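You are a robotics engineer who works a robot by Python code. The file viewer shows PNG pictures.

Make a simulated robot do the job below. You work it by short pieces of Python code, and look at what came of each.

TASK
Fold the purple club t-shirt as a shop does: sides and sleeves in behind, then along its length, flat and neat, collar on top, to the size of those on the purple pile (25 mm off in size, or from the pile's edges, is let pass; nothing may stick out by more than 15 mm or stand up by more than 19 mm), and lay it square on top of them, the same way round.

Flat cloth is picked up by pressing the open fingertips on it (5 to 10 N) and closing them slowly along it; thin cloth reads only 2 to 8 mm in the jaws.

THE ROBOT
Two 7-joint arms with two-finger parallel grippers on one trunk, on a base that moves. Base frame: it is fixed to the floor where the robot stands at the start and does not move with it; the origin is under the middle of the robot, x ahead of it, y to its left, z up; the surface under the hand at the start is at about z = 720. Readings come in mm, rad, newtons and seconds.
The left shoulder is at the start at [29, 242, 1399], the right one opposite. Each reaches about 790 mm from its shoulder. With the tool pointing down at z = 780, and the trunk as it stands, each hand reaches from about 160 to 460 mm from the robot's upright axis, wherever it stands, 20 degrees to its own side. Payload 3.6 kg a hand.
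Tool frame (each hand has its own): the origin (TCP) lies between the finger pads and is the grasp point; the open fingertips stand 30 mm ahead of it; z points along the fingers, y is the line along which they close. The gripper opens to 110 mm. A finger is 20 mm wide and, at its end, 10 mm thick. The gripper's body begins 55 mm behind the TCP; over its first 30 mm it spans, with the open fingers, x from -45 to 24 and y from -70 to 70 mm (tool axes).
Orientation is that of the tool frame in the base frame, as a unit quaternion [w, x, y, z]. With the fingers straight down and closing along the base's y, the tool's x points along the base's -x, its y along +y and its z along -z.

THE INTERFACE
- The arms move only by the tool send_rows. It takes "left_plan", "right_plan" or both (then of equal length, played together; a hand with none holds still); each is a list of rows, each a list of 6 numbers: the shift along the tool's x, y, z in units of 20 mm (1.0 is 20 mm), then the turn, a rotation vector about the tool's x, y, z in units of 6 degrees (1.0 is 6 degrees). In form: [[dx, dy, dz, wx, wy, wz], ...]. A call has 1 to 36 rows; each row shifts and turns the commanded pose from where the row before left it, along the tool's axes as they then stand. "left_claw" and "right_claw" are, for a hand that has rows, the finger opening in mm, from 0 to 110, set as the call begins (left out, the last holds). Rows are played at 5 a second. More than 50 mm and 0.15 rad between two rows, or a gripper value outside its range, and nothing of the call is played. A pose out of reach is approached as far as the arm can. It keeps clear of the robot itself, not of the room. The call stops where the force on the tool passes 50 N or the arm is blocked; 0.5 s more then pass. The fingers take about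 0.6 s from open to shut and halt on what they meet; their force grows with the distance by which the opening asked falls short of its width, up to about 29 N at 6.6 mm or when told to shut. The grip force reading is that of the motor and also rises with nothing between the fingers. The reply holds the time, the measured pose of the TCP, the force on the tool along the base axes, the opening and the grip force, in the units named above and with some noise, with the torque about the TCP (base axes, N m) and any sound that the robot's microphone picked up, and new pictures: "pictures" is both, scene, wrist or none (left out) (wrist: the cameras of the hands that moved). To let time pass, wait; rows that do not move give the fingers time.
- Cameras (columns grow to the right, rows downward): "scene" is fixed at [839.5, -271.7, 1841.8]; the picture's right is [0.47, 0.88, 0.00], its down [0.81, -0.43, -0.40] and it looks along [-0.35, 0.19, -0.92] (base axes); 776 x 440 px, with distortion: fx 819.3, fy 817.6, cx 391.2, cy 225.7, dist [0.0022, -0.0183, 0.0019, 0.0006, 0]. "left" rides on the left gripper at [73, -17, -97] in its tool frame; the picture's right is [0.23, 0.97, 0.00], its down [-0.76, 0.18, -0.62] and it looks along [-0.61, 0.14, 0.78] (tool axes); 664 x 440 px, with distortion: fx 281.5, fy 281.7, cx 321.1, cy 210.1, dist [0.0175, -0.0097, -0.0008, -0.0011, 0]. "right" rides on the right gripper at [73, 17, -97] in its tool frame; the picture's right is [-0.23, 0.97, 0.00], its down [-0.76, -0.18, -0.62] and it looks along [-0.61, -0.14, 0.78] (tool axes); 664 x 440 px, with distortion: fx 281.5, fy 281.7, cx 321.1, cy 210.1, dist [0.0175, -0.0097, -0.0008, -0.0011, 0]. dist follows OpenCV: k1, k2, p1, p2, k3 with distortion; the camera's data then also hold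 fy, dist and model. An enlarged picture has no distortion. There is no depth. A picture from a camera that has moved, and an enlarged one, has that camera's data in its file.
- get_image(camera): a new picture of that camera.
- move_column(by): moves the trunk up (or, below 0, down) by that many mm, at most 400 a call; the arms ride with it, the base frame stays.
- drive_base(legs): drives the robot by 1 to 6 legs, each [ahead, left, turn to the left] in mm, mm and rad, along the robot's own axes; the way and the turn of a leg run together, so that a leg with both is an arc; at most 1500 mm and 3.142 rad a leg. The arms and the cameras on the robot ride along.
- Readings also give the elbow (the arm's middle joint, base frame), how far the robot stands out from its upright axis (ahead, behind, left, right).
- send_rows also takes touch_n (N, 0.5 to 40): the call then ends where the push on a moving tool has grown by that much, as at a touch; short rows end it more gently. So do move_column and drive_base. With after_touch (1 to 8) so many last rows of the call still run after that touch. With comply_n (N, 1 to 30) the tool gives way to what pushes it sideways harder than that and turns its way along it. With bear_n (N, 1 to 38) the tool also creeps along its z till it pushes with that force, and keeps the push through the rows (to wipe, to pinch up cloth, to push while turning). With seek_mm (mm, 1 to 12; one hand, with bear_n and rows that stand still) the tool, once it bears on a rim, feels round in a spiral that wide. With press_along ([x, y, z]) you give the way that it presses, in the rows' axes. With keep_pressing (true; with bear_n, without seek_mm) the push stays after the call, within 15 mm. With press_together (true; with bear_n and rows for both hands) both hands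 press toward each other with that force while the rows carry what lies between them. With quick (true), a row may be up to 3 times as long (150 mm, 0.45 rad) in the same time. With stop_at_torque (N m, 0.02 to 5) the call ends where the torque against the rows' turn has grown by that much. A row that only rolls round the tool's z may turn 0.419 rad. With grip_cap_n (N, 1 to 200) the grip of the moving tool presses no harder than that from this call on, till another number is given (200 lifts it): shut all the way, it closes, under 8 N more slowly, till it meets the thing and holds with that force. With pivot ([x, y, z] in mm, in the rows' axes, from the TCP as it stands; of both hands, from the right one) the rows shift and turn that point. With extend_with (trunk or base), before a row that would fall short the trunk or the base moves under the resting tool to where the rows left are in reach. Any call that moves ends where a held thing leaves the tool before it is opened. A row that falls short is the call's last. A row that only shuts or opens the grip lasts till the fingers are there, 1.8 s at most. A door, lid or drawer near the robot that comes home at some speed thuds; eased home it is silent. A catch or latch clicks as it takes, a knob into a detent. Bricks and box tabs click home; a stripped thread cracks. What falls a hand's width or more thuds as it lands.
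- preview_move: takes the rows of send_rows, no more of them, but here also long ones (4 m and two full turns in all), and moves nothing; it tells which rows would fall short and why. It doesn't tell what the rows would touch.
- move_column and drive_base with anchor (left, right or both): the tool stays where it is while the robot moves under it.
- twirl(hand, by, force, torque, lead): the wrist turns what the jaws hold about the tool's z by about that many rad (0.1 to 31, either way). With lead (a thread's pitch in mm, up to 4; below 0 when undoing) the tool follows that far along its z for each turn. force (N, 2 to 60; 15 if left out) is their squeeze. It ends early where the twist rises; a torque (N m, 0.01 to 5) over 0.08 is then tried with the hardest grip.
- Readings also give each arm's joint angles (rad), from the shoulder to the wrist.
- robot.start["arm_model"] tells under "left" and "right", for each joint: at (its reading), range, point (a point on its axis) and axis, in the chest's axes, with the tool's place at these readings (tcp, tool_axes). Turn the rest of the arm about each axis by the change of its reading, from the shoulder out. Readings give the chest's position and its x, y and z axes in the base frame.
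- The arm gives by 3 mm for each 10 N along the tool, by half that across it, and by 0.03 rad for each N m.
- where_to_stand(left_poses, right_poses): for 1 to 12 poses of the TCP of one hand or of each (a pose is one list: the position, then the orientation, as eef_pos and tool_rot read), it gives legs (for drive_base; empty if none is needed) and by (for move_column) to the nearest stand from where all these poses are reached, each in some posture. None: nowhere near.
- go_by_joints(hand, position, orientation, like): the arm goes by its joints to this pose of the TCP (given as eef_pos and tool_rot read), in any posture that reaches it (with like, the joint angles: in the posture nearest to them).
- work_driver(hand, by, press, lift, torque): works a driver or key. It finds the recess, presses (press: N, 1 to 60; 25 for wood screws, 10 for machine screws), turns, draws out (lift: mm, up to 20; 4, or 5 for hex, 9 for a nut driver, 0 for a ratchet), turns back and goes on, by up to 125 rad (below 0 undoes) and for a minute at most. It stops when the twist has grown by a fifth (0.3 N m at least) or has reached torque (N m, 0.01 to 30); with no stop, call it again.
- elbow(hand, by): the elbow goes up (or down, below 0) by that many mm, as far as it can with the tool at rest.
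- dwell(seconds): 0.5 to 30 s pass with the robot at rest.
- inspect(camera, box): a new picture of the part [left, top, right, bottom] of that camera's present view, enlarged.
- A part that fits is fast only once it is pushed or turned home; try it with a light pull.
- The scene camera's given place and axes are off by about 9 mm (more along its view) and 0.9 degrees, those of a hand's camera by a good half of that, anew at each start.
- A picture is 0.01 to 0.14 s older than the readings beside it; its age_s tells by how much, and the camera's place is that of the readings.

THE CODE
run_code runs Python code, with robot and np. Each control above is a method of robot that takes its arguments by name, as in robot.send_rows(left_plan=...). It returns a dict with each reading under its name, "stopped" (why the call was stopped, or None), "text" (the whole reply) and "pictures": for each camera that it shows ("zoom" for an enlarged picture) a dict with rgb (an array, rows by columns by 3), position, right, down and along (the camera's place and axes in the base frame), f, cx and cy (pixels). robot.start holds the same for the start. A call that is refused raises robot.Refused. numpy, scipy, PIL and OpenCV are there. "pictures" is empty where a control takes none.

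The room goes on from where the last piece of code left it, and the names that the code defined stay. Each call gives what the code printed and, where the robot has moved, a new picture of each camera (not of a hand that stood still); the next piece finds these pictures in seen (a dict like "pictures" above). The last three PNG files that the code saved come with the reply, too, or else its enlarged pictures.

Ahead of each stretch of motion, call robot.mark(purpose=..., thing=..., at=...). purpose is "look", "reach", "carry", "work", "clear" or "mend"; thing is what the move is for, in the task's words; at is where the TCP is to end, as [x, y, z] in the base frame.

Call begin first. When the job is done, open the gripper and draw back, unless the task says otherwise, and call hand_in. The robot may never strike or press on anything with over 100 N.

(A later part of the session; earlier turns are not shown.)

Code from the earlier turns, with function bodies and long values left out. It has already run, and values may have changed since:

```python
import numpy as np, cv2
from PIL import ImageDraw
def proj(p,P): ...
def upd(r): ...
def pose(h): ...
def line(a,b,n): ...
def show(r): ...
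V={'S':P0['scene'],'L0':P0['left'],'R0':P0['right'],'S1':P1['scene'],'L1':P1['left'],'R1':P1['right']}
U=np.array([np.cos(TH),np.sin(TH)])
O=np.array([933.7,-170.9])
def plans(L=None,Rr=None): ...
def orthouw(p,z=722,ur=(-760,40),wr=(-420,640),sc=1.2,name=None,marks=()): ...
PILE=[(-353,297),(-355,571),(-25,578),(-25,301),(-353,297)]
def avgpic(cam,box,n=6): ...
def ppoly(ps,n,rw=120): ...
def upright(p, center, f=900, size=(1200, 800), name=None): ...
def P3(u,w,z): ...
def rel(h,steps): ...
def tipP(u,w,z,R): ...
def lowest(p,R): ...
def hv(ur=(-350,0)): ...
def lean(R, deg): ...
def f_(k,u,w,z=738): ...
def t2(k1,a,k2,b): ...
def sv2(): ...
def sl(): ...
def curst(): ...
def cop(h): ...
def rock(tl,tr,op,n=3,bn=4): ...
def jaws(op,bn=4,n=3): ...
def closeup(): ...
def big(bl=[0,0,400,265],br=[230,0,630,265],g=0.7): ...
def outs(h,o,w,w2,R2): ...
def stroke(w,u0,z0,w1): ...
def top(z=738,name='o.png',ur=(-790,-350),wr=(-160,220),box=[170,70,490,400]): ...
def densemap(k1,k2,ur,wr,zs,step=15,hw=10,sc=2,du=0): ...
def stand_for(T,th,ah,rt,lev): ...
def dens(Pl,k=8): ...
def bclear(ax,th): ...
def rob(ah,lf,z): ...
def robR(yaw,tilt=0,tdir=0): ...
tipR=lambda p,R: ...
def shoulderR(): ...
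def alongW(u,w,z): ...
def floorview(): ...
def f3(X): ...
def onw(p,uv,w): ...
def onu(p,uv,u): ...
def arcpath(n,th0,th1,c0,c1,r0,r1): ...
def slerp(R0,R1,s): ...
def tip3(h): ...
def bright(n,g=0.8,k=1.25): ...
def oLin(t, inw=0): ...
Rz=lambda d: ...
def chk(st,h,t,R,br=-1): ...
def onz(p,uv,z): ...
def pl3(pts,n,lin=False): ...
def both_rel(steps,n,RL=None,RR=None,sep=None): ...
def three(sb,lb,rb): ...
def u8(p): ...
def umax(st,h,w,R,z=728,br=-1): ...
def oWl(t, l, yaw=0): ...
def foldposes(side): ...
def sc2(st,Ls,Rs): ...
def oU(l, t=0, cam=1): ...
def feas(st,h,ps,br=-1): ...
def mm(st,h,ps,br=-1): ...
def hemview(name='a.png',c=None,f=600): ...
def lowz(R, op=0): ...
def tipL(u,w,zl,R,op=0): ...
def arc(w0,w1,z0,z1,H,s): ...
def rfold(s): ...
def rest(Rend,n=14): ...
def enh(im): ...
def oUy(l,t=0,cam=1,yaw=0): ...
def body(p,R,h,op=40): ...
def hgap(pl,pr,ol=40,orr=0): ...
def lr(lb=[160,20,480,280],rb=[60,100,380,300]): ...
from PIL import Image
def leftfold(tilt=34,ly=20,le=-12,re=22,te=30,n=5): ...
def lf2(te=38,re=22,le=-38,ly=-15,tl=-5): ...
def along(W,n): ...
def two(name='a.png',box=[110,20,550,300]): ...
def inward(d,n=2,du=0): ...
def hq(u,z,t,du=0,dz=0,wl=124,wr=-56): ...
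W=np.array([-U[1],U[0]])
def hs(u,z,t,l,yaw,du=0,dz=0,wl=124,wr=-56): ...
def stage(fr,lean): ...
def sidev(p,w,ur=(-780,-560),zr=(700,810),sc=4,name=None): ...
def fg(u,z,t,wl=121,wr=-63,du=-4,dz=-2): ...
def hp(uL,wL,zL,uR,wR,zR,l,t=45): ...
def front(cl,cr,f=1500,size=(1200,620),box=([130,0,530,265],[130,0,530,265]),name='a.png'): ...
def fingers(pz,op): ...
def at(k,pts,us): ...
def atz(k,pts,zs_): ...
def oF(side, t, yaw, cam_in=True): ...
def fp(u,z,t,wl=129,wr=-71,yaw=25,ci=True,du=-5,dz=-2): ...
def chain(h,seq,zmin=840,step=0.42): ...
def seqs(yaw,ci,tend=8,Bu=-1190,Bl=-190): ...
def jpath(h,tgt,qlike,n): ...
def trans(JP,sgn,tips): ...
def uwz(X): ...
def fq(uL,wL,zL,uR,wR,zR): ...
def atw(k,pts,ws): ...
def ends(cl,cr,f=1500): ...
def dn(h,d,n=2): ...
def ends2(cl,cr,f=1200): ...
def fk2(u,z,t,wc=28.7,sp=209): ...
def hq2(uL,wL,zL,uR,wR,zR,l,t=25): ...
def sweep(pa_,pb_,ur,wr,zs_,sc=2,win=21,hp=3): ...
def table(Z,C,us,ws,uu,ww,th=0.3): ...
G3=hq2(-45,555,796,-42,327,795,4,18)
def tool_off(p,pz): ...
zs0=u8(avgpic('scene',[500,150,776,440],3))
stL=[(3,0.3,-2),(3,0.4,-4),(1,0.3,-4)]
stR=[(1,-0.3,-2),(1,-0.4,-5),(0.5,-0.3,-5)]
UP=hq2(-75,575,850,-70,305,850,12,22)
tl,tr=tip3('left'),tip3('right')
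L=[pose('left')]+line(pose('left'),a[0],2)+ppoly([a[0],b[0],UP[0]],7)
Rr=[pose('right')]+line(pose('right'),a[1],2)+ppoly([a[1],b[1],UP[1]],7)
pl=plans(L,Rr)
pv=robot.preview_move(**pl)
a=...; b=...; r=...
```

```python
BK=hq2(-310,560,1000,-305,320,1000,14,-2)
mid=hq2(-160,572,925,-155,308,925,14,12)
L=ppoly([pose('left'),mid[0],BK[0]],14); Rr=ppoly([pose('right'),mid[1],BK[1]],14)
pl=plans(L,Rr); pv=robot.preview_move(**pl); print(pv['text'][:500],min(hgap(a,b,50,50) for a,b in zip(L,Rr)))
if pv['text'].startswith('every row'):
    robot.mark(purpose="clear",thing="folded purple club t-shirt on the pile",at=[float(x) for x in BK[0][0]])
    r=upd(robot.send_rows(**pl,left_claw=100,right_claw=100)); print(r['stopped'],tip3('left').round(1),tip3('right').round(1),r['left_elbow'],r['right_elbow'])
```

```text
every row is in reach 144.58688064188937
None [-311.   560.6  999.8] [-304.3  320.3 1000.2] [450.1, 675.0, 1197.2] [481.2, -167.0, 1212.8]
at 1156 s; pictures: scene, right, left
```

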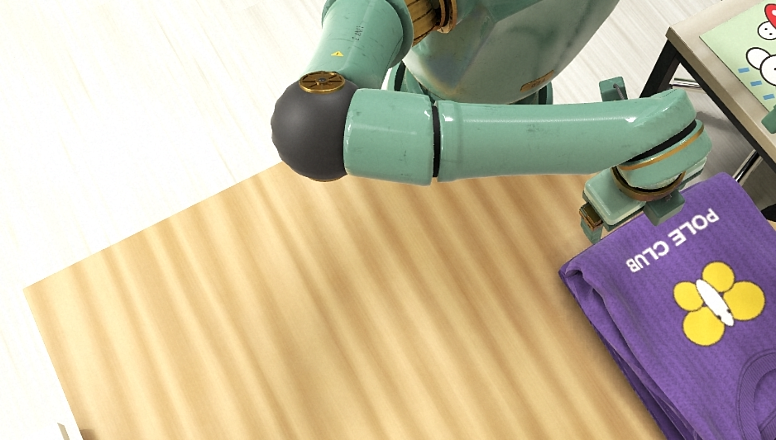

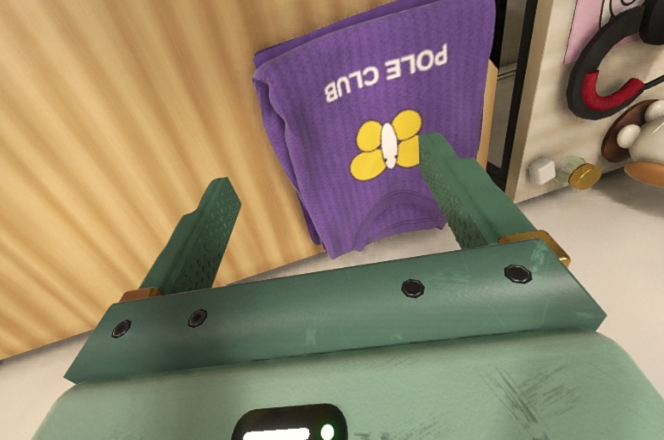

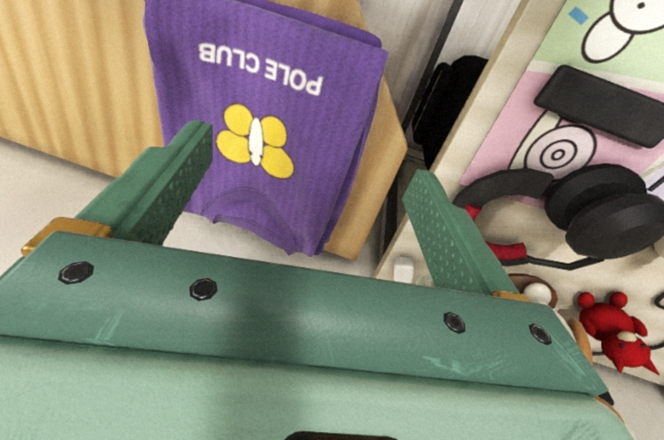

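```python
def mosaic(cam,box,nx,ny,n=4):
    x0,y0,x1,y1=box; out=[]
    for i in range(nx):
        for j in range(ny):
            b=[int(x0+(x1-x0)*i/nx)-4,int(y0+(y1-y0)*j/ny)-4,int(x0+(x1-x0)*(i+1)/nx)+4,int(y0+(y1-y0)*(j+1)/ny)+4]
            b=[max(b[0],0),max(b[1],0),min(b[2],776 if cam=='scene' else 664),min(b[3],440)]
            out.append(avgpic(cam,b,n))
    return out
def mo(tiles,z,us,ws):
    A_,B_=np.meshgrid(us,ws,indexing='ij'); XY=O+A_.reshape(-1,1)*U+B_.reshape(-1,1)*W
    P_=np.c_[XY,np.broadcast_to(z,A_.shape).reshape(-1)]; acc=np.zeros(A_.shape+(3,),np.float32); wt=np.zeros(A_.shape,np.float32)
    for p_ in tiles:
        uv=proj(p_,P_).astype(np.float32); x=uv[:,0].reshape(A_.shape); y=uv[:,1].reshape(A_.shape); H_,W_=p_['rgb'].shape[:2]
        m=np.clip(np.minimum(np.minimum(x,W_-1-x),np.minimum(y,H_-1-y)),0,20).astype(np.float32)
        acc+=cv2.remap(np.asarray(p_['rgb'],np.float32),x,y,cv2.INTER_LINEAR)*m[...,None]; wt+=m
    return acc/np.maximum(wt,1e-6)[...,None],wt>0
TL_=mosaic('left',[135,0,400,265],2,3); TR_=mosaic('right',[245,0,505,265],2,3); TS_=mosaic('scene',[550,165,776,440],1,3)
us_=np.arange(20,-390,-0.6); ws_=np.arange(615,260,-0.6)
ims=[]
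for t in (TL_,TR_,TS_):
    im,ok=mo(t,785.,us_,ws_); I=Image.fromarray((255*(np.clip(im,0,255)/255)**0.75).astype(np.uint8)); D=ImageDraw.Draw(I,'RGBA')
    for x in range(-350,1,50): D.line([(0,(20-x)/.6),(I.width,(20-x)/.6)],fill=(0,255,255,60)); D.text((2,(20-x)/.6),str(x),fill=(255,0,0,255))
    for y in range(300,601,50): D.line([((615-y)/.6,0),((615-y)/.6,I.height)],fill=(0,255,255,60)); D.text(((615-y)/.6,2),str(y),fill=(255,0,0,255))
    ims.append(np.array(I))
Image.fromarray(np.hstack(ims)).save('o.png'); print(uwz(TL_[0]['position']).round(0),uwz(TR_[0]['position']).round(0),uwz(TS_[0]['position']).round(0))
```

```text
[[-377.  577. 1125.]] [[-375.  306. 1133.]] [[ -99. -102. 1837.]]
at 1156 s; pictures: o.png
```

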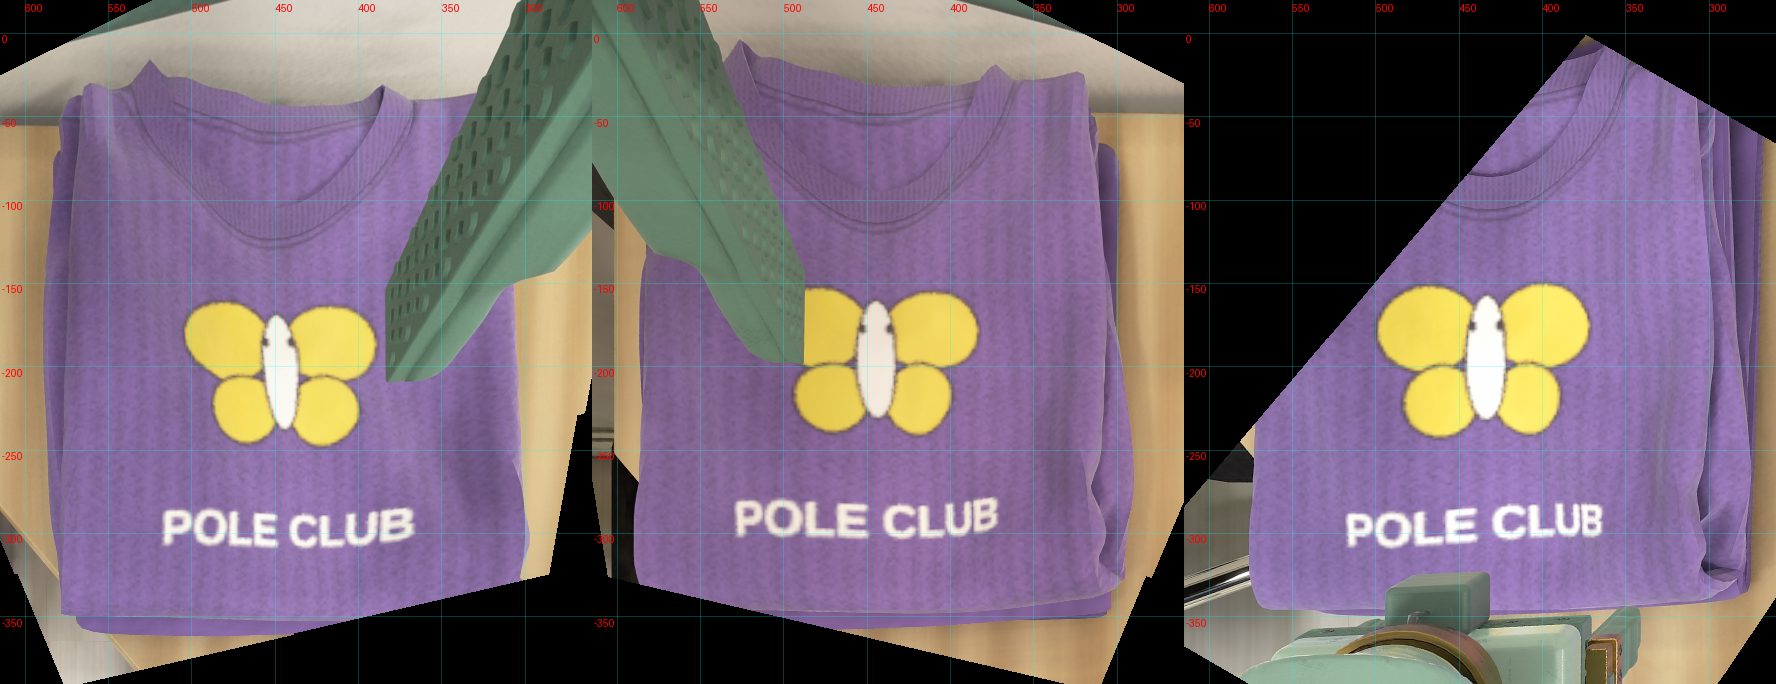

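```python
def feat(im,sc):
    t=np.log(im.sum(2)+30); t=cv2.GaussianBlur(t,(0,0),0.9*sc)-cv2.GaussianBlur(t,(0,0),4*sc); return t/np.sqrt(cv2.GaussianBlur(t*t,(0,0),4*sc)+2e-6)
def sweep2(TA,TB,us,ws,zl,dus,dw=0,win=6,sc=1):
    best_=np.full((len(us),len(ws)),-1.,np.float32); Zb=np.zeros_like(best_); Db=np.zeros_like(best_); vol=[]
    f=lambda a:cv2.GaussianBlur(a,(0,0),win*sc)
    for z in zl:
        ia,oa=mo(TA,float(z),us,ws); ib,ob=mo(TB,float(z),us,ws+dw); a=feat(ia,sc); b0=feat(ib,sc)
        oa&=ia[...,2]>ia[...,1]*0.3; oa&=~((ia[...,1]>ia[...,0]*1.1)); ob&=~((ib[...,1]>ib[...,0]*1.1))
        for d in dus:
            b=np.roll(b0,int(round(d*sc)),0); n=f(a*b)/np.sqrt(f(a*a)*f(b*b)+1e-9); n[~(oa&np.roll(ob,int(round(d*sc)),0))]=-1
            g=n>best_; best_[g]=n[g]; Zb[g]=z; Db[g]=d
    return Zb,best_,Db
us_=np.arange(0,-365,-1.); ws_=np.arange(600,280,-1.)
Zb,Nb,Db=sweep2(TL_,TR_,us_,ws_,np.arange(760,815,1.),range(2,14),win=7)
table(Zb,Nb,us_,ws_,range(-30,-350,-15),range(575,295,-13),0.42); print(); table(Db,Nb,us_,ws_,range(-30,-350,-45),range(575,295,-13),0.42)
```

```text
       575  562  549  536  523  510  497  484  471  458  445  432  419  406  393  380  367  354  341  328  315  302
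  -30    .    .    .    .  786  787  786  809  761  807  774  766  765  786  798  798  793  779  779  781    .    .
  -45    .    .    .  766    .  788  787  785  782  778  776  775  774  775  780  781  780  780  781    .    .    .
  -60    .    .    .    .  783  788  786  784  781  777  775  775  776  777  779  779  779  781    .    .    .    .
  -75    .    .    .    .    .  776  784  781  778  774  773  773  774  777  778  778  780  780    .    .    .    .
  -90    .    .    .    .    .  787  784  781  777  774  772  773  775  777  779  779  781    .    .    .    .    .
 -105    .    .    .    .    .    .  785  782  777  775  774  774  775  778  779  780  796    .    .    .    .    .
 -120    .    .    .    .    .    .  768  782  779  777  775  776  777  778  779  779    .    .    .    .    .    .
 -135    .    .    .    .    .    .    .  782  780  779  777  776  776  777  779  763    .    .    .    .    .    .
 -150  790  790    .    .    .    .    .  782  782  780  778  777  776  777  778  763    .    .    .    .    .    .
 -165  791  790  805    .    .    .  765  784  781  780  779  778  776  777  778  778    .    .    .    .  790  789
 -180  789  788  804  805    .    .    .  790  782  781  780  780  777  777  777  777    .    .    .  790  791    .
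 -195  772  772  803  805  804    .    .    .  784  783  782  781  781  779  777  776    .    .  783  804  792  778
 -210  788  770  802  804  804  783  770  790  786  785  783  781  782  783  781  779  778  779  783  806  793  779
 -225  814  800  801  803  804  784  771  793  791  786  784  782  783  784  784  781  780  780  798  806  795  780
 -240  814  814  800  802  803  802  764  794  790  786  785  782  782  785  785  785  782  781    .  809  809    .
 -255  814  800  799  800  802  802  800  796  792  787  785  783  781  782  786  786  784  784    .  811  810    .
 -270  784  800  799  799  801  802  800  797  792  788  785  782  781  781  784  787  787  787  789  811    .    .
 -285  799  799  799  799  800  801  800  798  793  789  785  782  780  780  783  788  790  791  793  814    .  793
 -300  801  799  799  799  799  800  800  797  794  790  784  782  780  779  782  791  792  795  797  766  767  768
 -315  810  800  799  798  798  798  798  796  793  789  786  784  781  780  781  769  793  796  797  800  814    .
 -330    .    .  798  797  797  796  796  794  792  790  787  785  783  782  782  784    .    .    .    .    .    .
 -345    .  779  763  760  796  795  810    .  790  788  787  814  798  783  782  771    .    .    .    .    .    .

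       575  562  549  536  523  510  497  484  471  458  445  432  419  406  393  380  367  354  341  328  315  302
  -30    .    .    .    .   12   12   12   13    6   13   12   13   13   13    7    7    9   12   12   12    .    .
  -75    .    .    .    .    .    2   10   10   10   10   10   11   11   10   11   11   11   11    .    .    .    .
 -120    .    .    .    .    .    .   13   10   10   10    9    9    9   10   10   10    .    .    .    .    .    .
 -165    9   10    8    .    .    .   13    9    8    8    8    8    9    9    9    9    .    .    .    .    9   13
 -210    2    9    7    7    7    5    2    7    8    7    2    8    8    8    7    8    8    8    8    4    8    4
 -255   13    6    6    6    6    6    6    7    7    7    7    7    7    7    7    7    7    7    .    3    4    .
 -300    5    5    5    5    5    5    5    5    6    6    6    6    6    6    6    6    6    6    6    9    4    4
 -345    .   11    7    4    6    4   12    .    5    5    5    7    6    5    3    2    .    .    .    .    .    .
at 1156 s; pictures: none, as the robot has not moved
```

```python
q=u8(avgpic('scene',[552,235,682,440],6)); V['sR']=q
V['SR']=upright(q,P3(-215,305,780),f=4300,size=(1400,620)); 
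q=u8(avgpic('right',[245,25,345,262],6)); V['rR']=q
im,ok=mo([q],790.,np.arange(-10,-360,-0.25),np.arange(370,275,-0.25)); im=np.rot90(im,1)[::-1] if False else np.transpose(im,(1,0,2))
Image.fromarray(np.vstack([V['SR']['rgb'],(255*(np.clip(im,0,255)/255)**0.7).astype(np.uint8)])).save('a.png'); bright('a.png',0.85,1.1)
```

```text
at 1156 s; pictures: a.png
```

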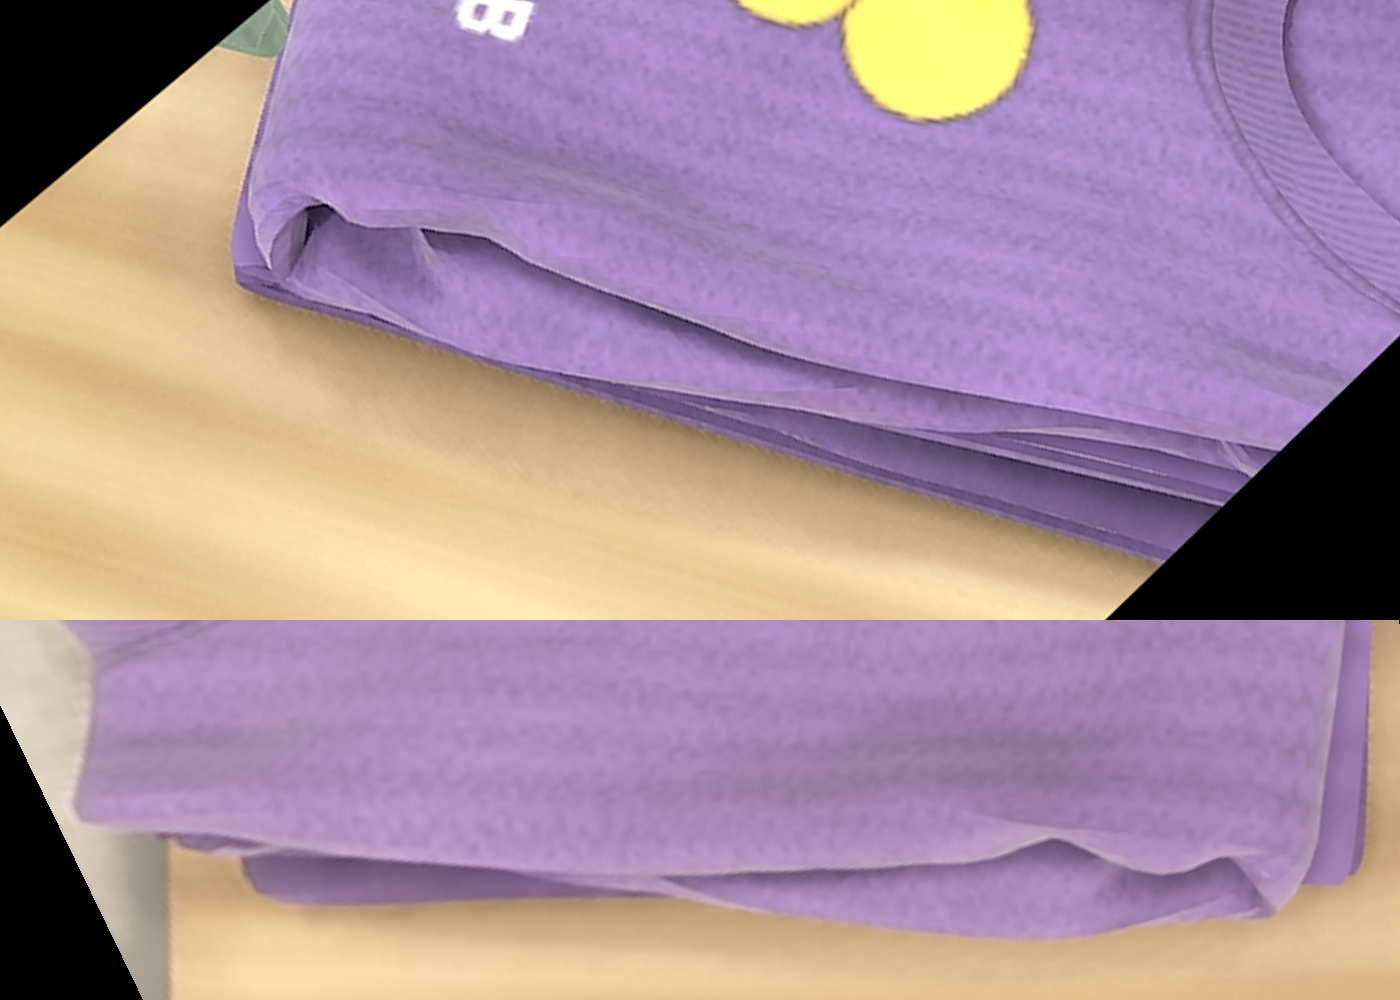

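```python
SV=tipP(-225,232,778,oWl(3,62)); mid=tipP(-262,245,890,oWl(1,42))
Rr=ppoly([pose('right'),mid,SV],16)
print([round(uwz(body(*b,'right',30))[:,2].min()) for b in Rr][-5:],lowest(*SV))
pl=plans(Rr=Rr); pv=robot.preview_move(**pl); print(pv['text'][:500])
if pv['text'].startswith('every row'):
    robot.mark(purpose="reach",thing="bulging right edge of the folded purple club t-shirt",at=[float(x) for x in SV[0]])
    r=upd(robot.send_rows(**pl,right_claw=30)); print(r['stopped'],tip3('right').round(1),r['right_elbow'],r['right_joint angles'])
    V['r']=u8(avgpic('right',[180,0,520,250],5)); V['rS']=V['r']; print(uwz(V['r']['position']).round(0))
    V['R']=upright(V['r'],P3(-255,300,780),f=1300,size=(1400,700),name='a.png'); bright('a.png',0.9,1.1)
```

```text
[804, 788, 774, 762, 752] [[-253.0, 125.0, 755.0], [-185.0, 122.0, 757.0]]
every row is in reach
None [-224.4  232.   778.4] [442.9, -248.1, 975.1] [1.382, 1.049, -1.443, 1.482, 2.854, -1.155, 0.229]
[[-307.  129.  853.]]
at 1160 s; pictures: scene, right, a.png
```

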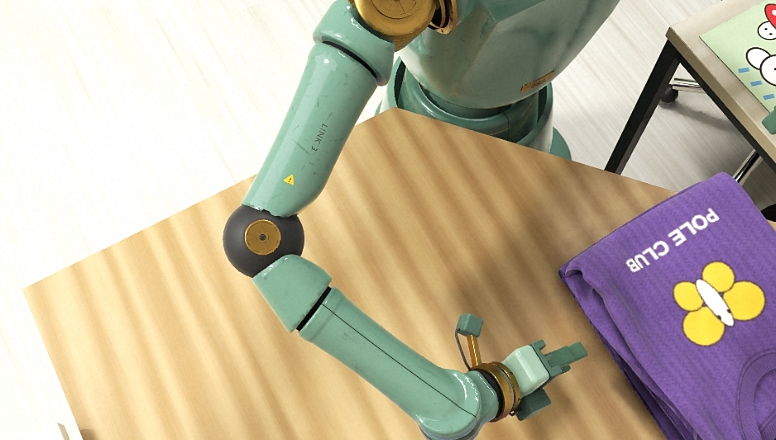

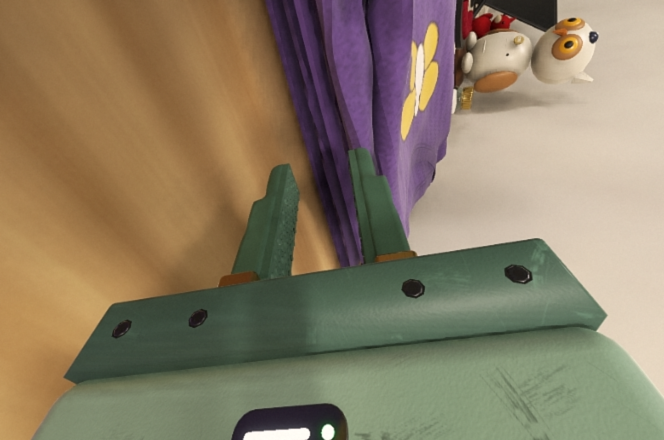

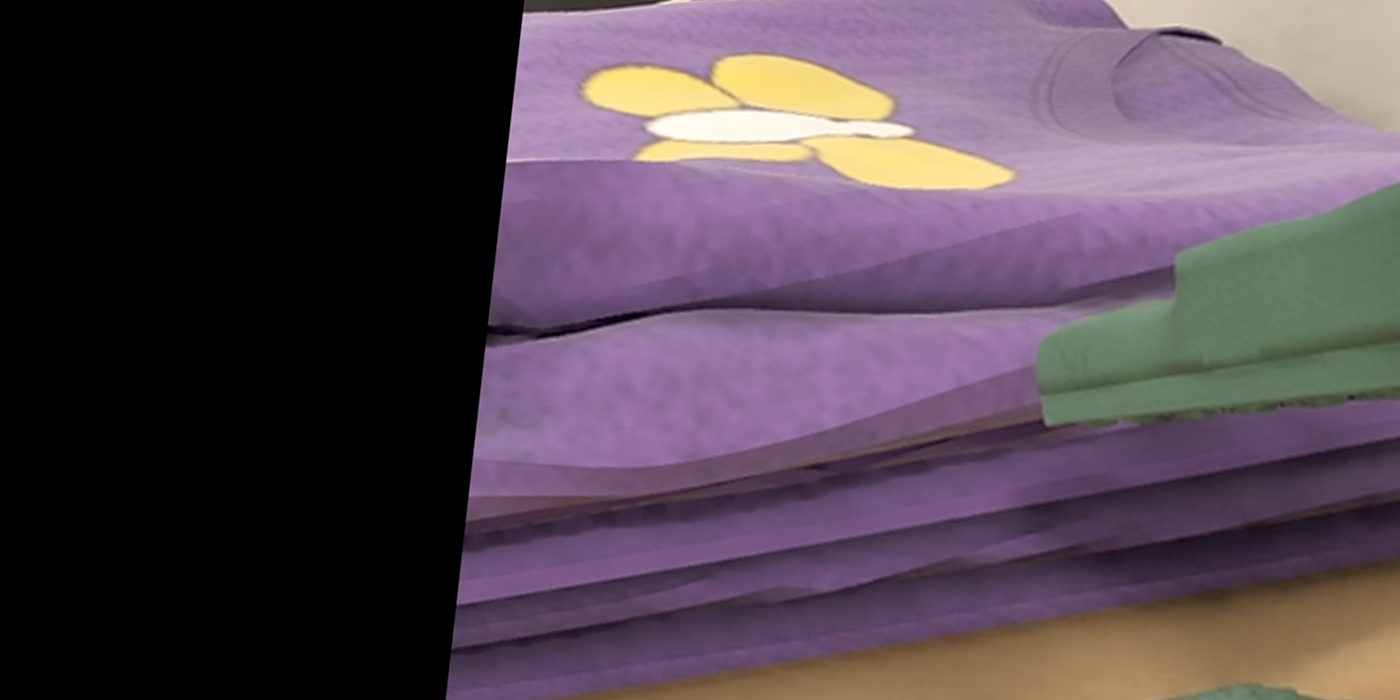

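```python
Image.fromarray(np.vstack([sidev(V['rS'],296,ur=(-320,-40),zr=(715,825),sc=4.5),sidev(V['rS'],320,ur=(-320,-40),zr=(715,825),sc=4.5)])).save('a.png')
TS1=[V['rS']]
us_=np.arange(-120,-310,-1.); ws_=np.arange(420,280,-1.)
Zb,Nb,Db=sweep2(TR_,TS1,us_,ws_,np.arange(762,820,1.),range(-6,7),win=5)
table(Zb,Nb,us_,ws_,range(-140,-300,-12),range(410,288,-7),0.4); table(Db,Nb,us_,ws_,range(-140,-300,-36),range(410,288,-7),0.4)
```

```text
410  403  396  389  382  375  368  361  354  347  340  333  326  319  312  305  298  291
 -140  773  779  780  783  786  786  786  778  783  787  787  791  795  792  788  818  812  811
 -152  773  773  774  774  786  778  778  768  787  787  787  791  791  795  795  795  805  805
 -164  774  774  775  775  775  778  782  782  775  793  791  791  770  805  795  784  805  803
 -176  786  781  775  775  811  769  769  805  775  814  782  770  770  795  774  803  784  806
 -188  779  776  776  776  789  805  805  805  808  814  810  770  770  770  793  779  785  809
 -200  780  774  793  793  810  793  765  764  762  762  810  771  771  771  780  779  764  763
 -212  786  786  810  807  785  793  764  796  769  769  767  771  771  814  799  780  772  764
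 -224  787  787  787    .  809  800  762  796  768  799  794  772  773  782  809  809  794  764
 -236  794  794  805  786  763  762  762  762  767  767  771  775  775  806  809  809  799  788
 -248  794  784  787  818  818  800  810  762  796  796  771  775  775  806  809  784  776  790
 -260  815    .    .  818    .  790  794  794  770  770  769  774  809  806  806  783  763    .
 -272    .    .    .    .    .    .    .  764  764  769  769  774  774  806  781  782  763  763
 -284    .    .    .    .    .    .    .    .    .  769    .  774  774    .    .    .    .    .
 -296    .    .    .    .    .    .    .    .    .    .    .    .    .    .    .    .    .    .
       410  403  396  389  382  375  368  361  354  347  340  333  326  319  312  305  298  291
 -140    5   -4   -2   -6   -6   -6    5    6    6   -3   -1   -6   -6    6   -5    4    6    4
 -176   -6    2    6    6    4   -3   -4   -2    0   -5    6    0   -6    5   -6    4   -6    0
 -212    6    6   -5    0   -6    3    0    1   -5    0    5    3    3    1    3    3    0    0
 -248   -2   -2    4   -1    3    5   -2    6    1    6    4    2    3    6    3   -3    3   -6
 -284    .    .    .    .    .    .    .    .    .    6    .    6    4    .    .    .    .    .
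at 1160 s; pictures: a.png
```

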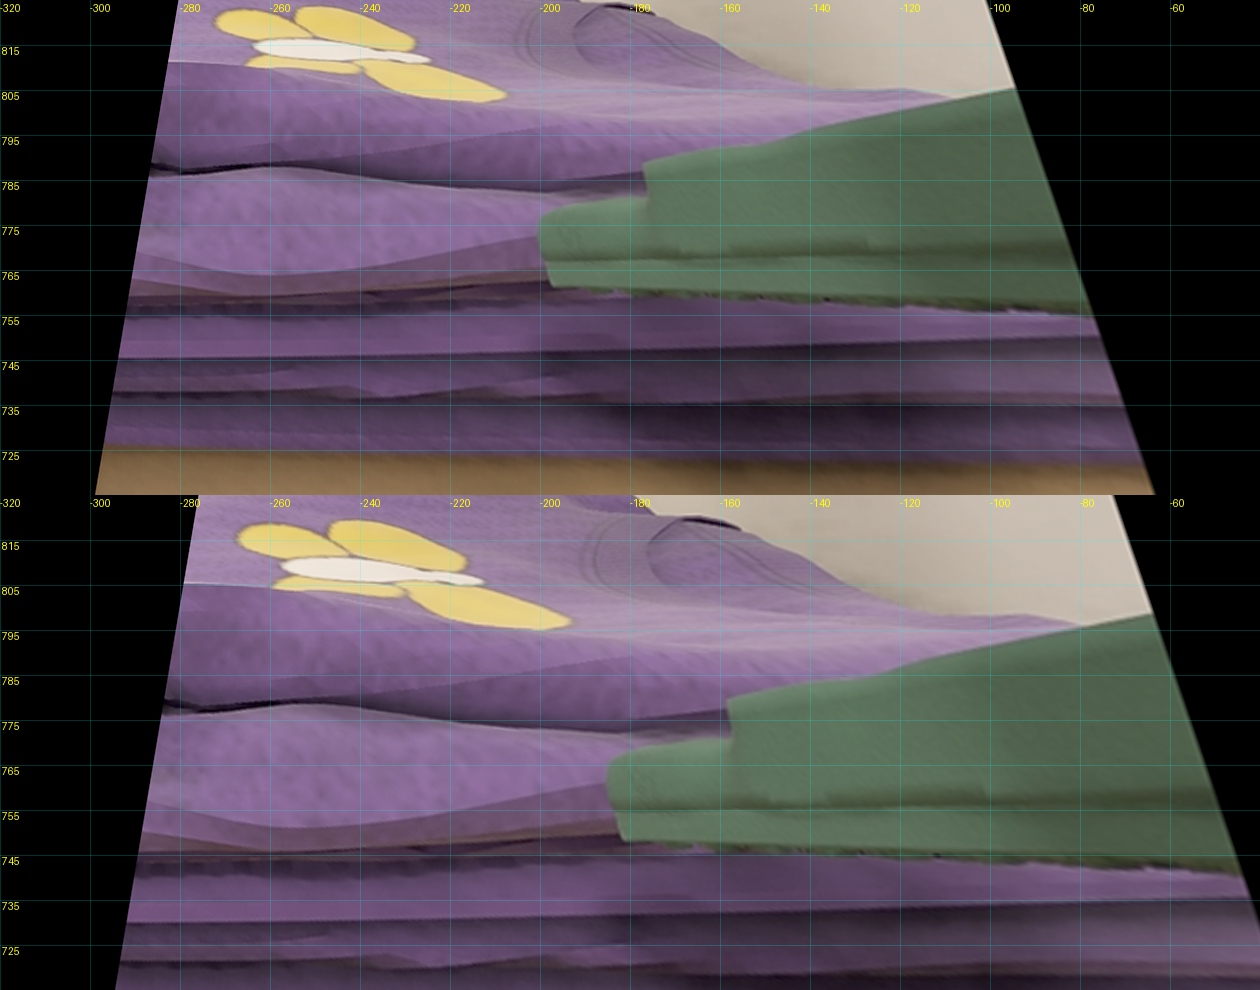

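```python
RS=oWl(3,62)
A0=tipP(-268,285,796,RS); A1=tipP(-268,338,795,RS)
print(fingers(A0,34),fingers(A1,34),lowest(*A1))
Rr=ppoly([pose('right'),tipP(-258,262,793,RS),A0,A1],12)
pl=plans(Rr=Rr); pv=robot.preview_move(**pl); print(pv['text'][:500])
zs0=u8(avgpic('scene',[552,200,720,400],4)); V['sB']=zs0
if pv['text'].startswith('every row'):
    robot.mark(purpose="work",thing="right edge of the folded purple club t-shirt: lay it flat and even",at=[float(x) for x in A1[0]])
    r=upd(robot.send_rows(**pl,right_claw=34,touch_n=2.2)); print(r['stopped'],tip3('right').round(1),r['right_wrist_force'])
    V['r']=u8(avgpic('right',[200,0,480,250],4))
    V['R']=upright(V['r'],P3(-265,322,788),f=1100,size=(1200,700),name='a.png'); bright('a.png',0.9,1.1)
    zs=u8(avgpic('scene',[552,200,720,400],4)); Image.fromarray(np.hstack([orthouw(q,z=780,ur=(-370,-130),wr=(260,420),sc=3.4) for q in (zs0,zs)])).save('o.png'); bright('o.png',0.8,1.1)
```

```text
[[-258.0, 277.0, 781.0], [-278.0, 277.0, 781.0], [-258.0, 293.0, 811.0], [-278.0, 293.0, 811.0]] [[-258.0, 330.0, 780.0], [-278.0, 330.0, 780.0], [-258.0, 346.0, 810.0], [-278.0, 346.0, 810.0]] [[-296.0, 231.0, 772.0], [-228.0, 228.0, 774.0]]
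every row is in reach
None [-268.3  338.5  795.1] [0.2, 0.7, -0.6]
at 1166 s; pictures: scene, right, a.png, o.png
```

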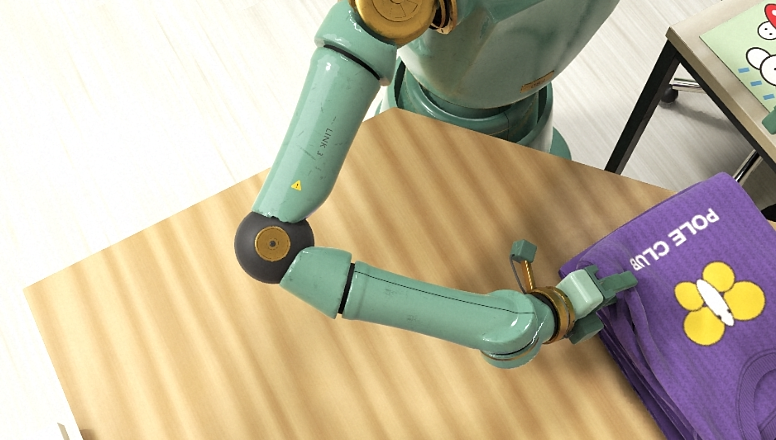

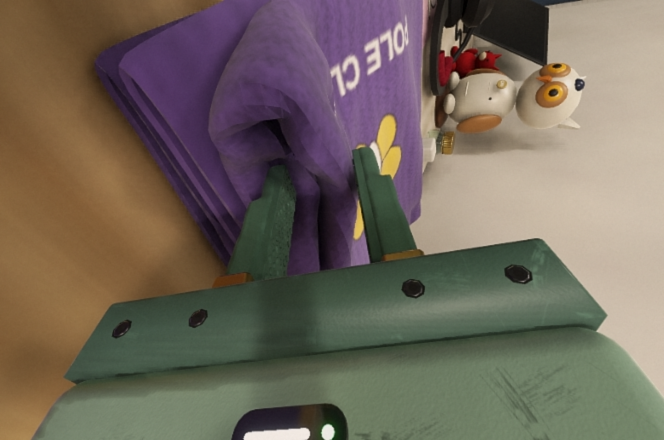

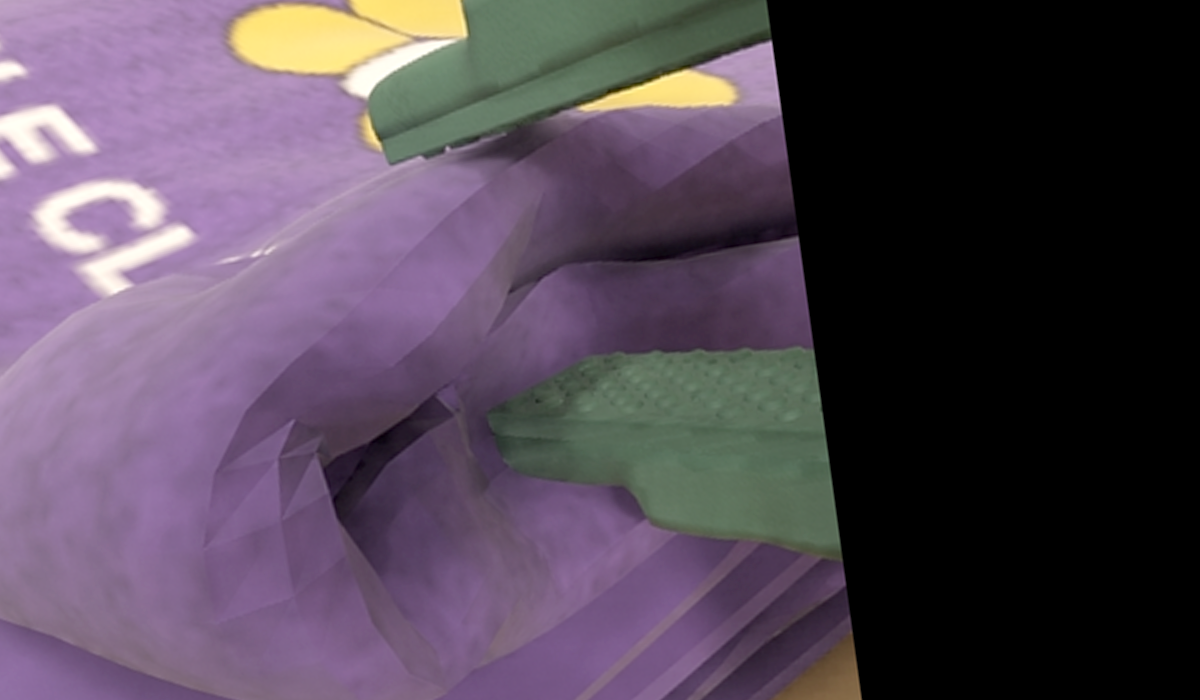

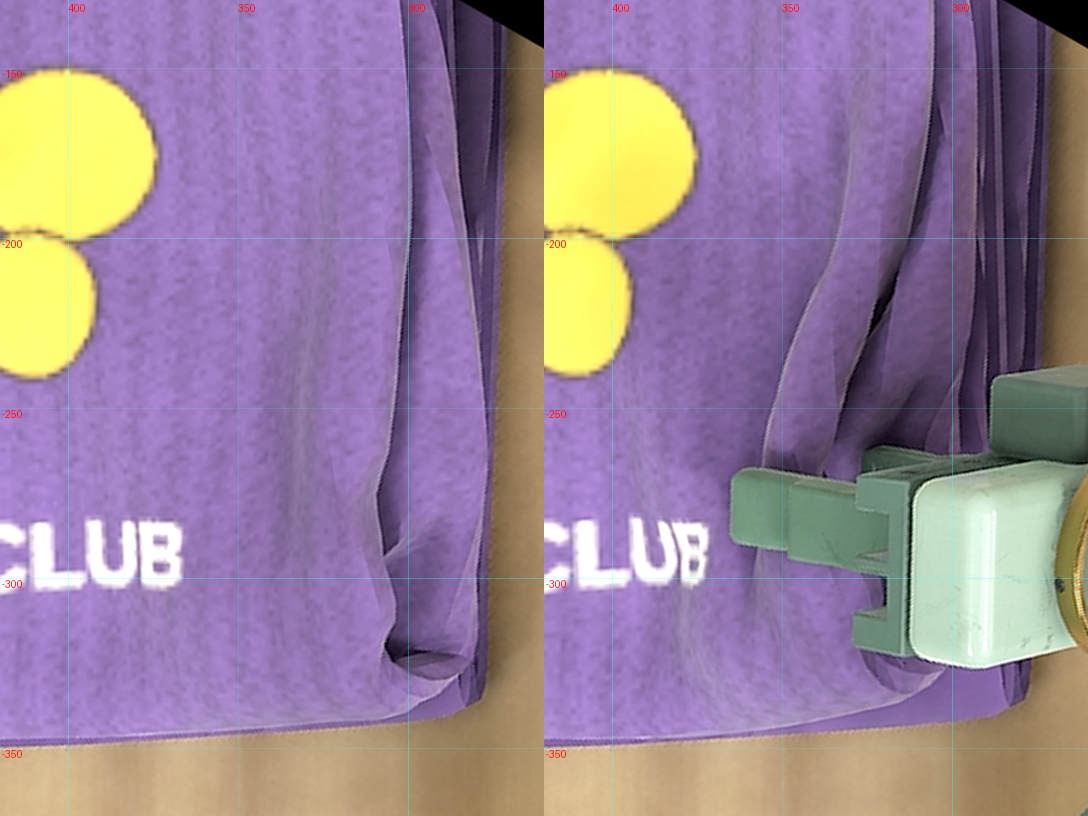

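```python
print(tip3('right'), tip3('left'))
```

```text
[-268.34731917  338.49462443  795.06793097] [-310.50642883  560.64992794  999.51672285]
at 1166 s; pictures: none, as the robot has not moved
```

```python
from PIL import Image
a=avgpic('scene',[552,200,720,400])
Image.fromarray(u8(a)['rgb'] if isinstance(u8(a),dict) else u8(a)).save('a.png')
b=avgpic('left',[135,0,500,265])
Image.fromarray(u8(b)['rgb'] if isinstance(u8(b),dict) else u8(b)).save('b.png')
c=avgpic('right',[100,60,560,440])
Image.fromarray(u8(c)['rgb'] if isinstance(u8(c),dict) else u8(c)).save('c.png')
```

```text
at 1166 s; pictures: a.png, b.png, c.png
```

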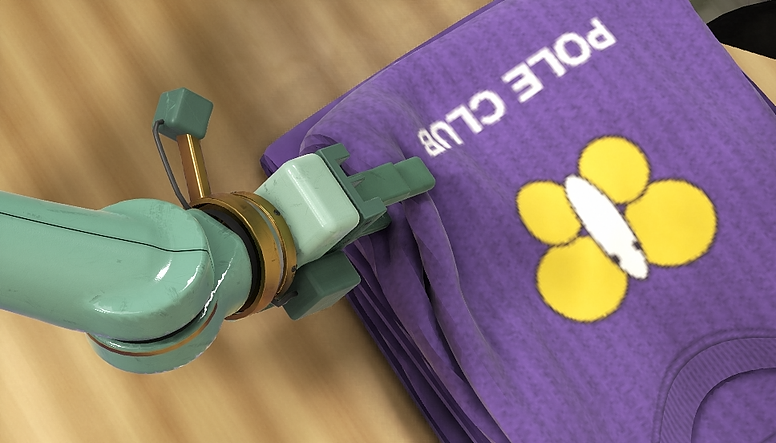

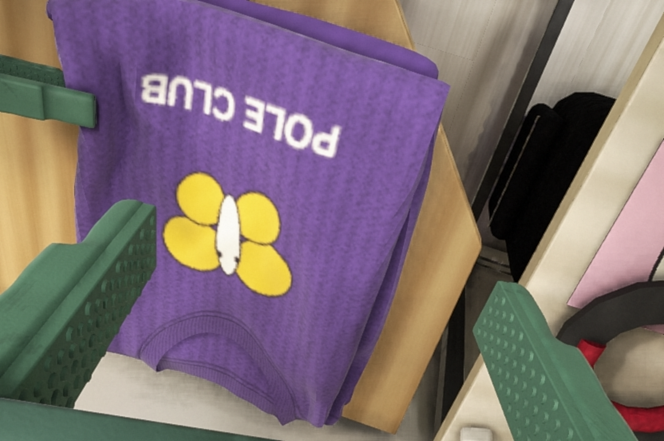

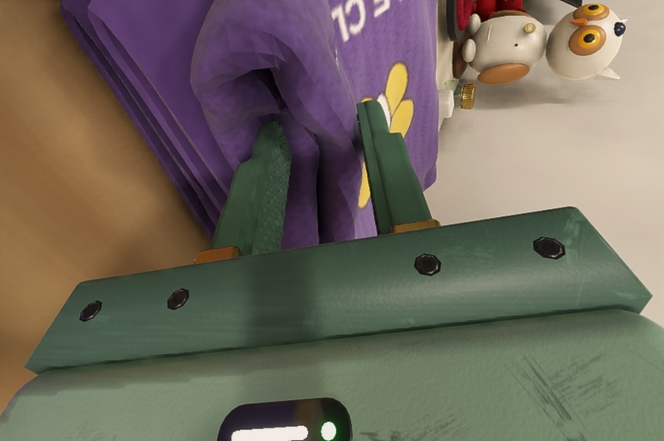

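```python
t=tip3('right'); R=pose('right')[1]
robot.mark(purpose="work",thing="purple club t-shirt, right edge",at=list(map(float,tipP(t[0],t[1],t[2]+10,R)[0])))
rows=rel('right',[(0,0,3.3),(0,0,3.3),(0,0,3.4),(0,0,0),(0,0,0)])
pv=robot.preview_move(right_plan=rows); print(pv['text'][:300])
r=upd(robot.send_rows(right_plan=rows)); show(r)
print(tip3('right'),fingers(pose('right'),34))
a=avgpic('scene',[570,230,680,340]); Image.fromarray(u8(a)['rgb']).save('a.png')
c=avgpic('right',[200,80,440,260]); Image.fromarray(bright(u8(c)['rgb']) if True else 0).save('c.png')
```

```text
every row is in reach
t 1167.3 stopped: None
left [ 600.1  383.1 1028.6] z [-0.02 -0.24 -0.97] y [-0.04  0.97 -0.24] F [-0.3, 0.3, -0.5] open 99.8 grip 0.1 elbow [450.0, 675.1, 1196.0] q [2.478, 0.71, -1.815, 1.915, 2.684, -1.641, 1.618]
right [650.8 129.3 818.1] z [ 0.01  0.88 -0.47] y [-0.02  0.47  0.88] F [0.1, 0.9, -1.0] open 33.6 grip 0.6 elbow [447.9, -240.8, 964.2] q [1.335, 1.009, -1.374, 1.85, 2.457, -0.824, 0.529]
base [133.5, 234.8, 0.042] chest [239.7, 240.9, 1059.3] [0.9576, 0.0445, -0.2848] travel [-173.0, 590.0] out [550.0, 320.0, 490.0, 560.0]
["right joints allow a turn about the tool's z of: [2.793, -4.014]"]
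[-268.34731917  338.49462443  804.06793097] [[-258.0, 330.0, 789.0], [-278.0, 331.0, 789.0], [-258.0, 346.0, 819.0], [-278.0, 347.0, 819.0]]
Traceback (most recent call last):
  File "code522", line 9, in <module>
    c=avgpic('right',[200,80,440,260]); Image.fromarray(bright(u8(c)['rgb']) if True else 0).save('c.png')
                                                        ~~~~~~^^^^^^^^^^^^^^
  File "code253", line 4, in bright
    im=np.array(Image.open(n)).astype(float); Image.fromarray((np.clip((im/255)**g*k,0,1)*255).astype(np.uint8)).save(n)
                ~~~~~~~~~~^^^
AttributeError: 'numpy.ndarray' object has no attribute 'read'. Did you mean: 'real'?
at 1167 s; pictures: scene, right, a.png
```

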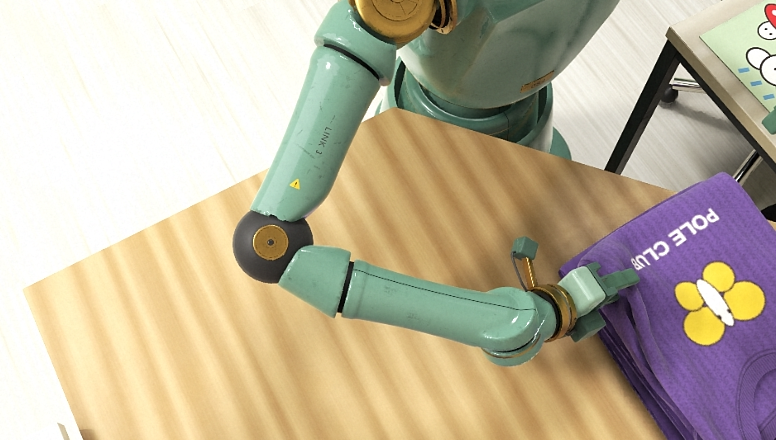

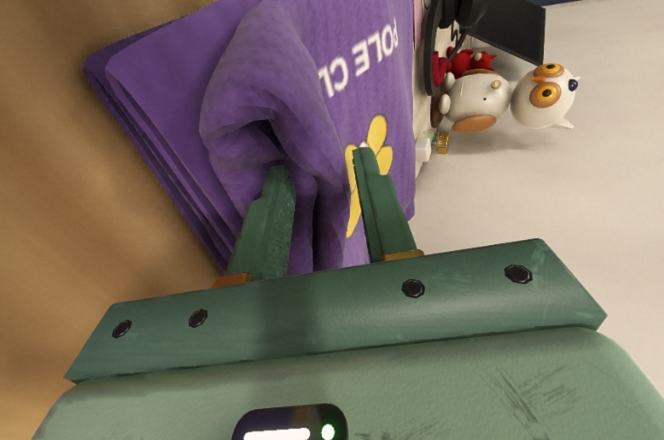

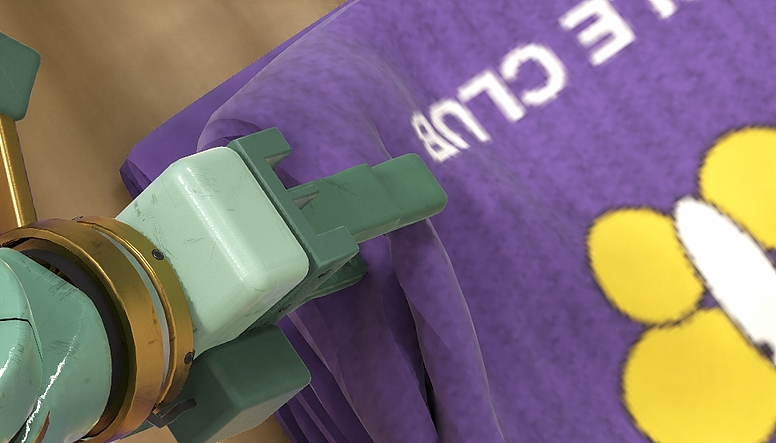

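```python
c=avgpic('right',[200,80,440,260]); Image.fromarray(u8(c)['rgb']).save('c.png'); bright('c.png')
b=avgpic('left',[135,0,290,130]); Image.fromarray(u8(b)['rgb']).save('b.png'); bright('b.png')
```

```text
at 1167 s; pictures: c.png, b.png
```

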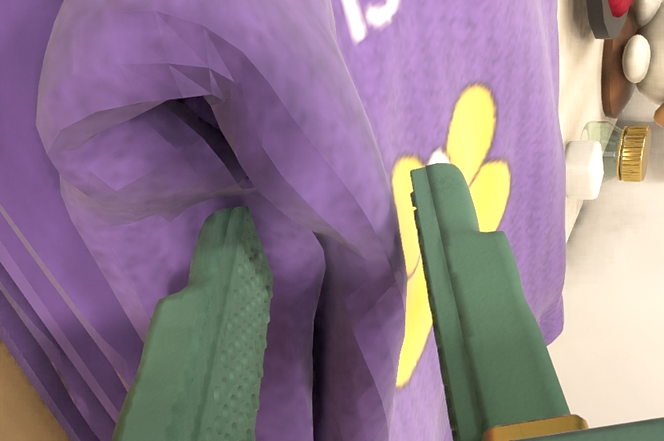

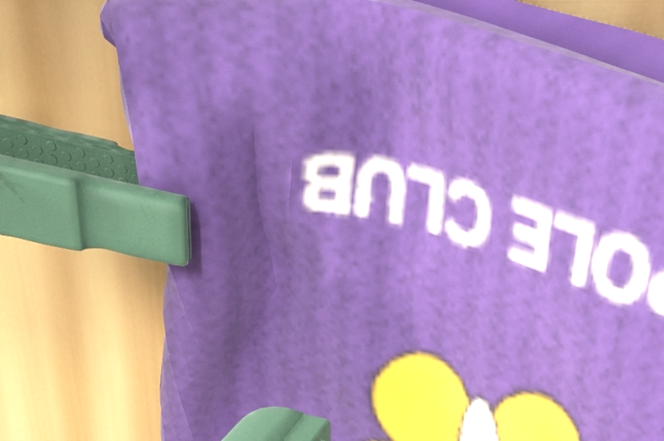

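```python
t=tip3('right'); p0=pose('right'); R0=p0[1]
ps=[p0,tipP(t[0],t[1]-14,t[2]+13,R0),tipP(t[0]-3,t[1]-24,t[2]+34,oWl(8,48)),tipP(-275,318,865,oWl(14,25))]
L=ppoly(ps,16)
robot.mark(purpose="work",thing="purple club t-shirt, right edge",at=list(map(float,ps[-1][0])))
pl=plans(Rr=L)
pv=robot.preview_move(**pl); print(pv['text'][:300])
print([round(lowest(p,40),0) if 'lowest' in globals() else None for p in L] if False else '')
if 'every row' in pv['text']:
    r=upd(robot.send_rows(**pl,right_claw=38)); show(r)
    print(tip3('right'))
    a=avgpic('scene',[552,200,720,400]); Image.fromarray(u8(a)['rgb']).save('a.png')
    c=avgpic('right',[160,20,500,270]); Image.fromarray(u8(c)['rgb']).save('c.png'); bright('c.png')
    b=avgpic('left',[135,0,400,265]); Image.fromarray(u8(b)['rgb']).save('b.png'); bright('b.png')
```

```text
every row is in reach

t 1171.0 stopped: None
left [ 600.1  383.4 1028.6] z [-0.02 -0.24 -0.97] y [-0.04  0.97 -0.24] F [-0.3, 0.2, -0.4] open 99.8 grip 0.2 elbow [450.0, 675.1, 1196.0] q [2.478, 0.71, -1.815, 1.915, 2.684, -1.642, 1.618]
right [637.8 123.5 891.7] z [ 0.23  0.42 -0.88] y [-0.03  0.91  0.42] F [-0.2, 0.1, -0.6] open 37.6 grip 0.1 elbow [486.9, -224.9, 1068.9] q [1.944, 0.941, -1.649, 2.19, 1.824, -1.239, 1.688]
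base [133.5, 234.8, 0.042] chest [239.8, 241.2, 1059.2] [0.9575, 0.0444, -0.285] travel [-173.0, 590.0] out [530.0, 320.0, 490.0, 540.0]
["right joints allow a turn about the tool's z of: [1.396, -4.712]"]
[-275.60553649  318.93014691  865.29865818]
at 1171 s; pictures: scene, right, a.png, c.png, b.png
```

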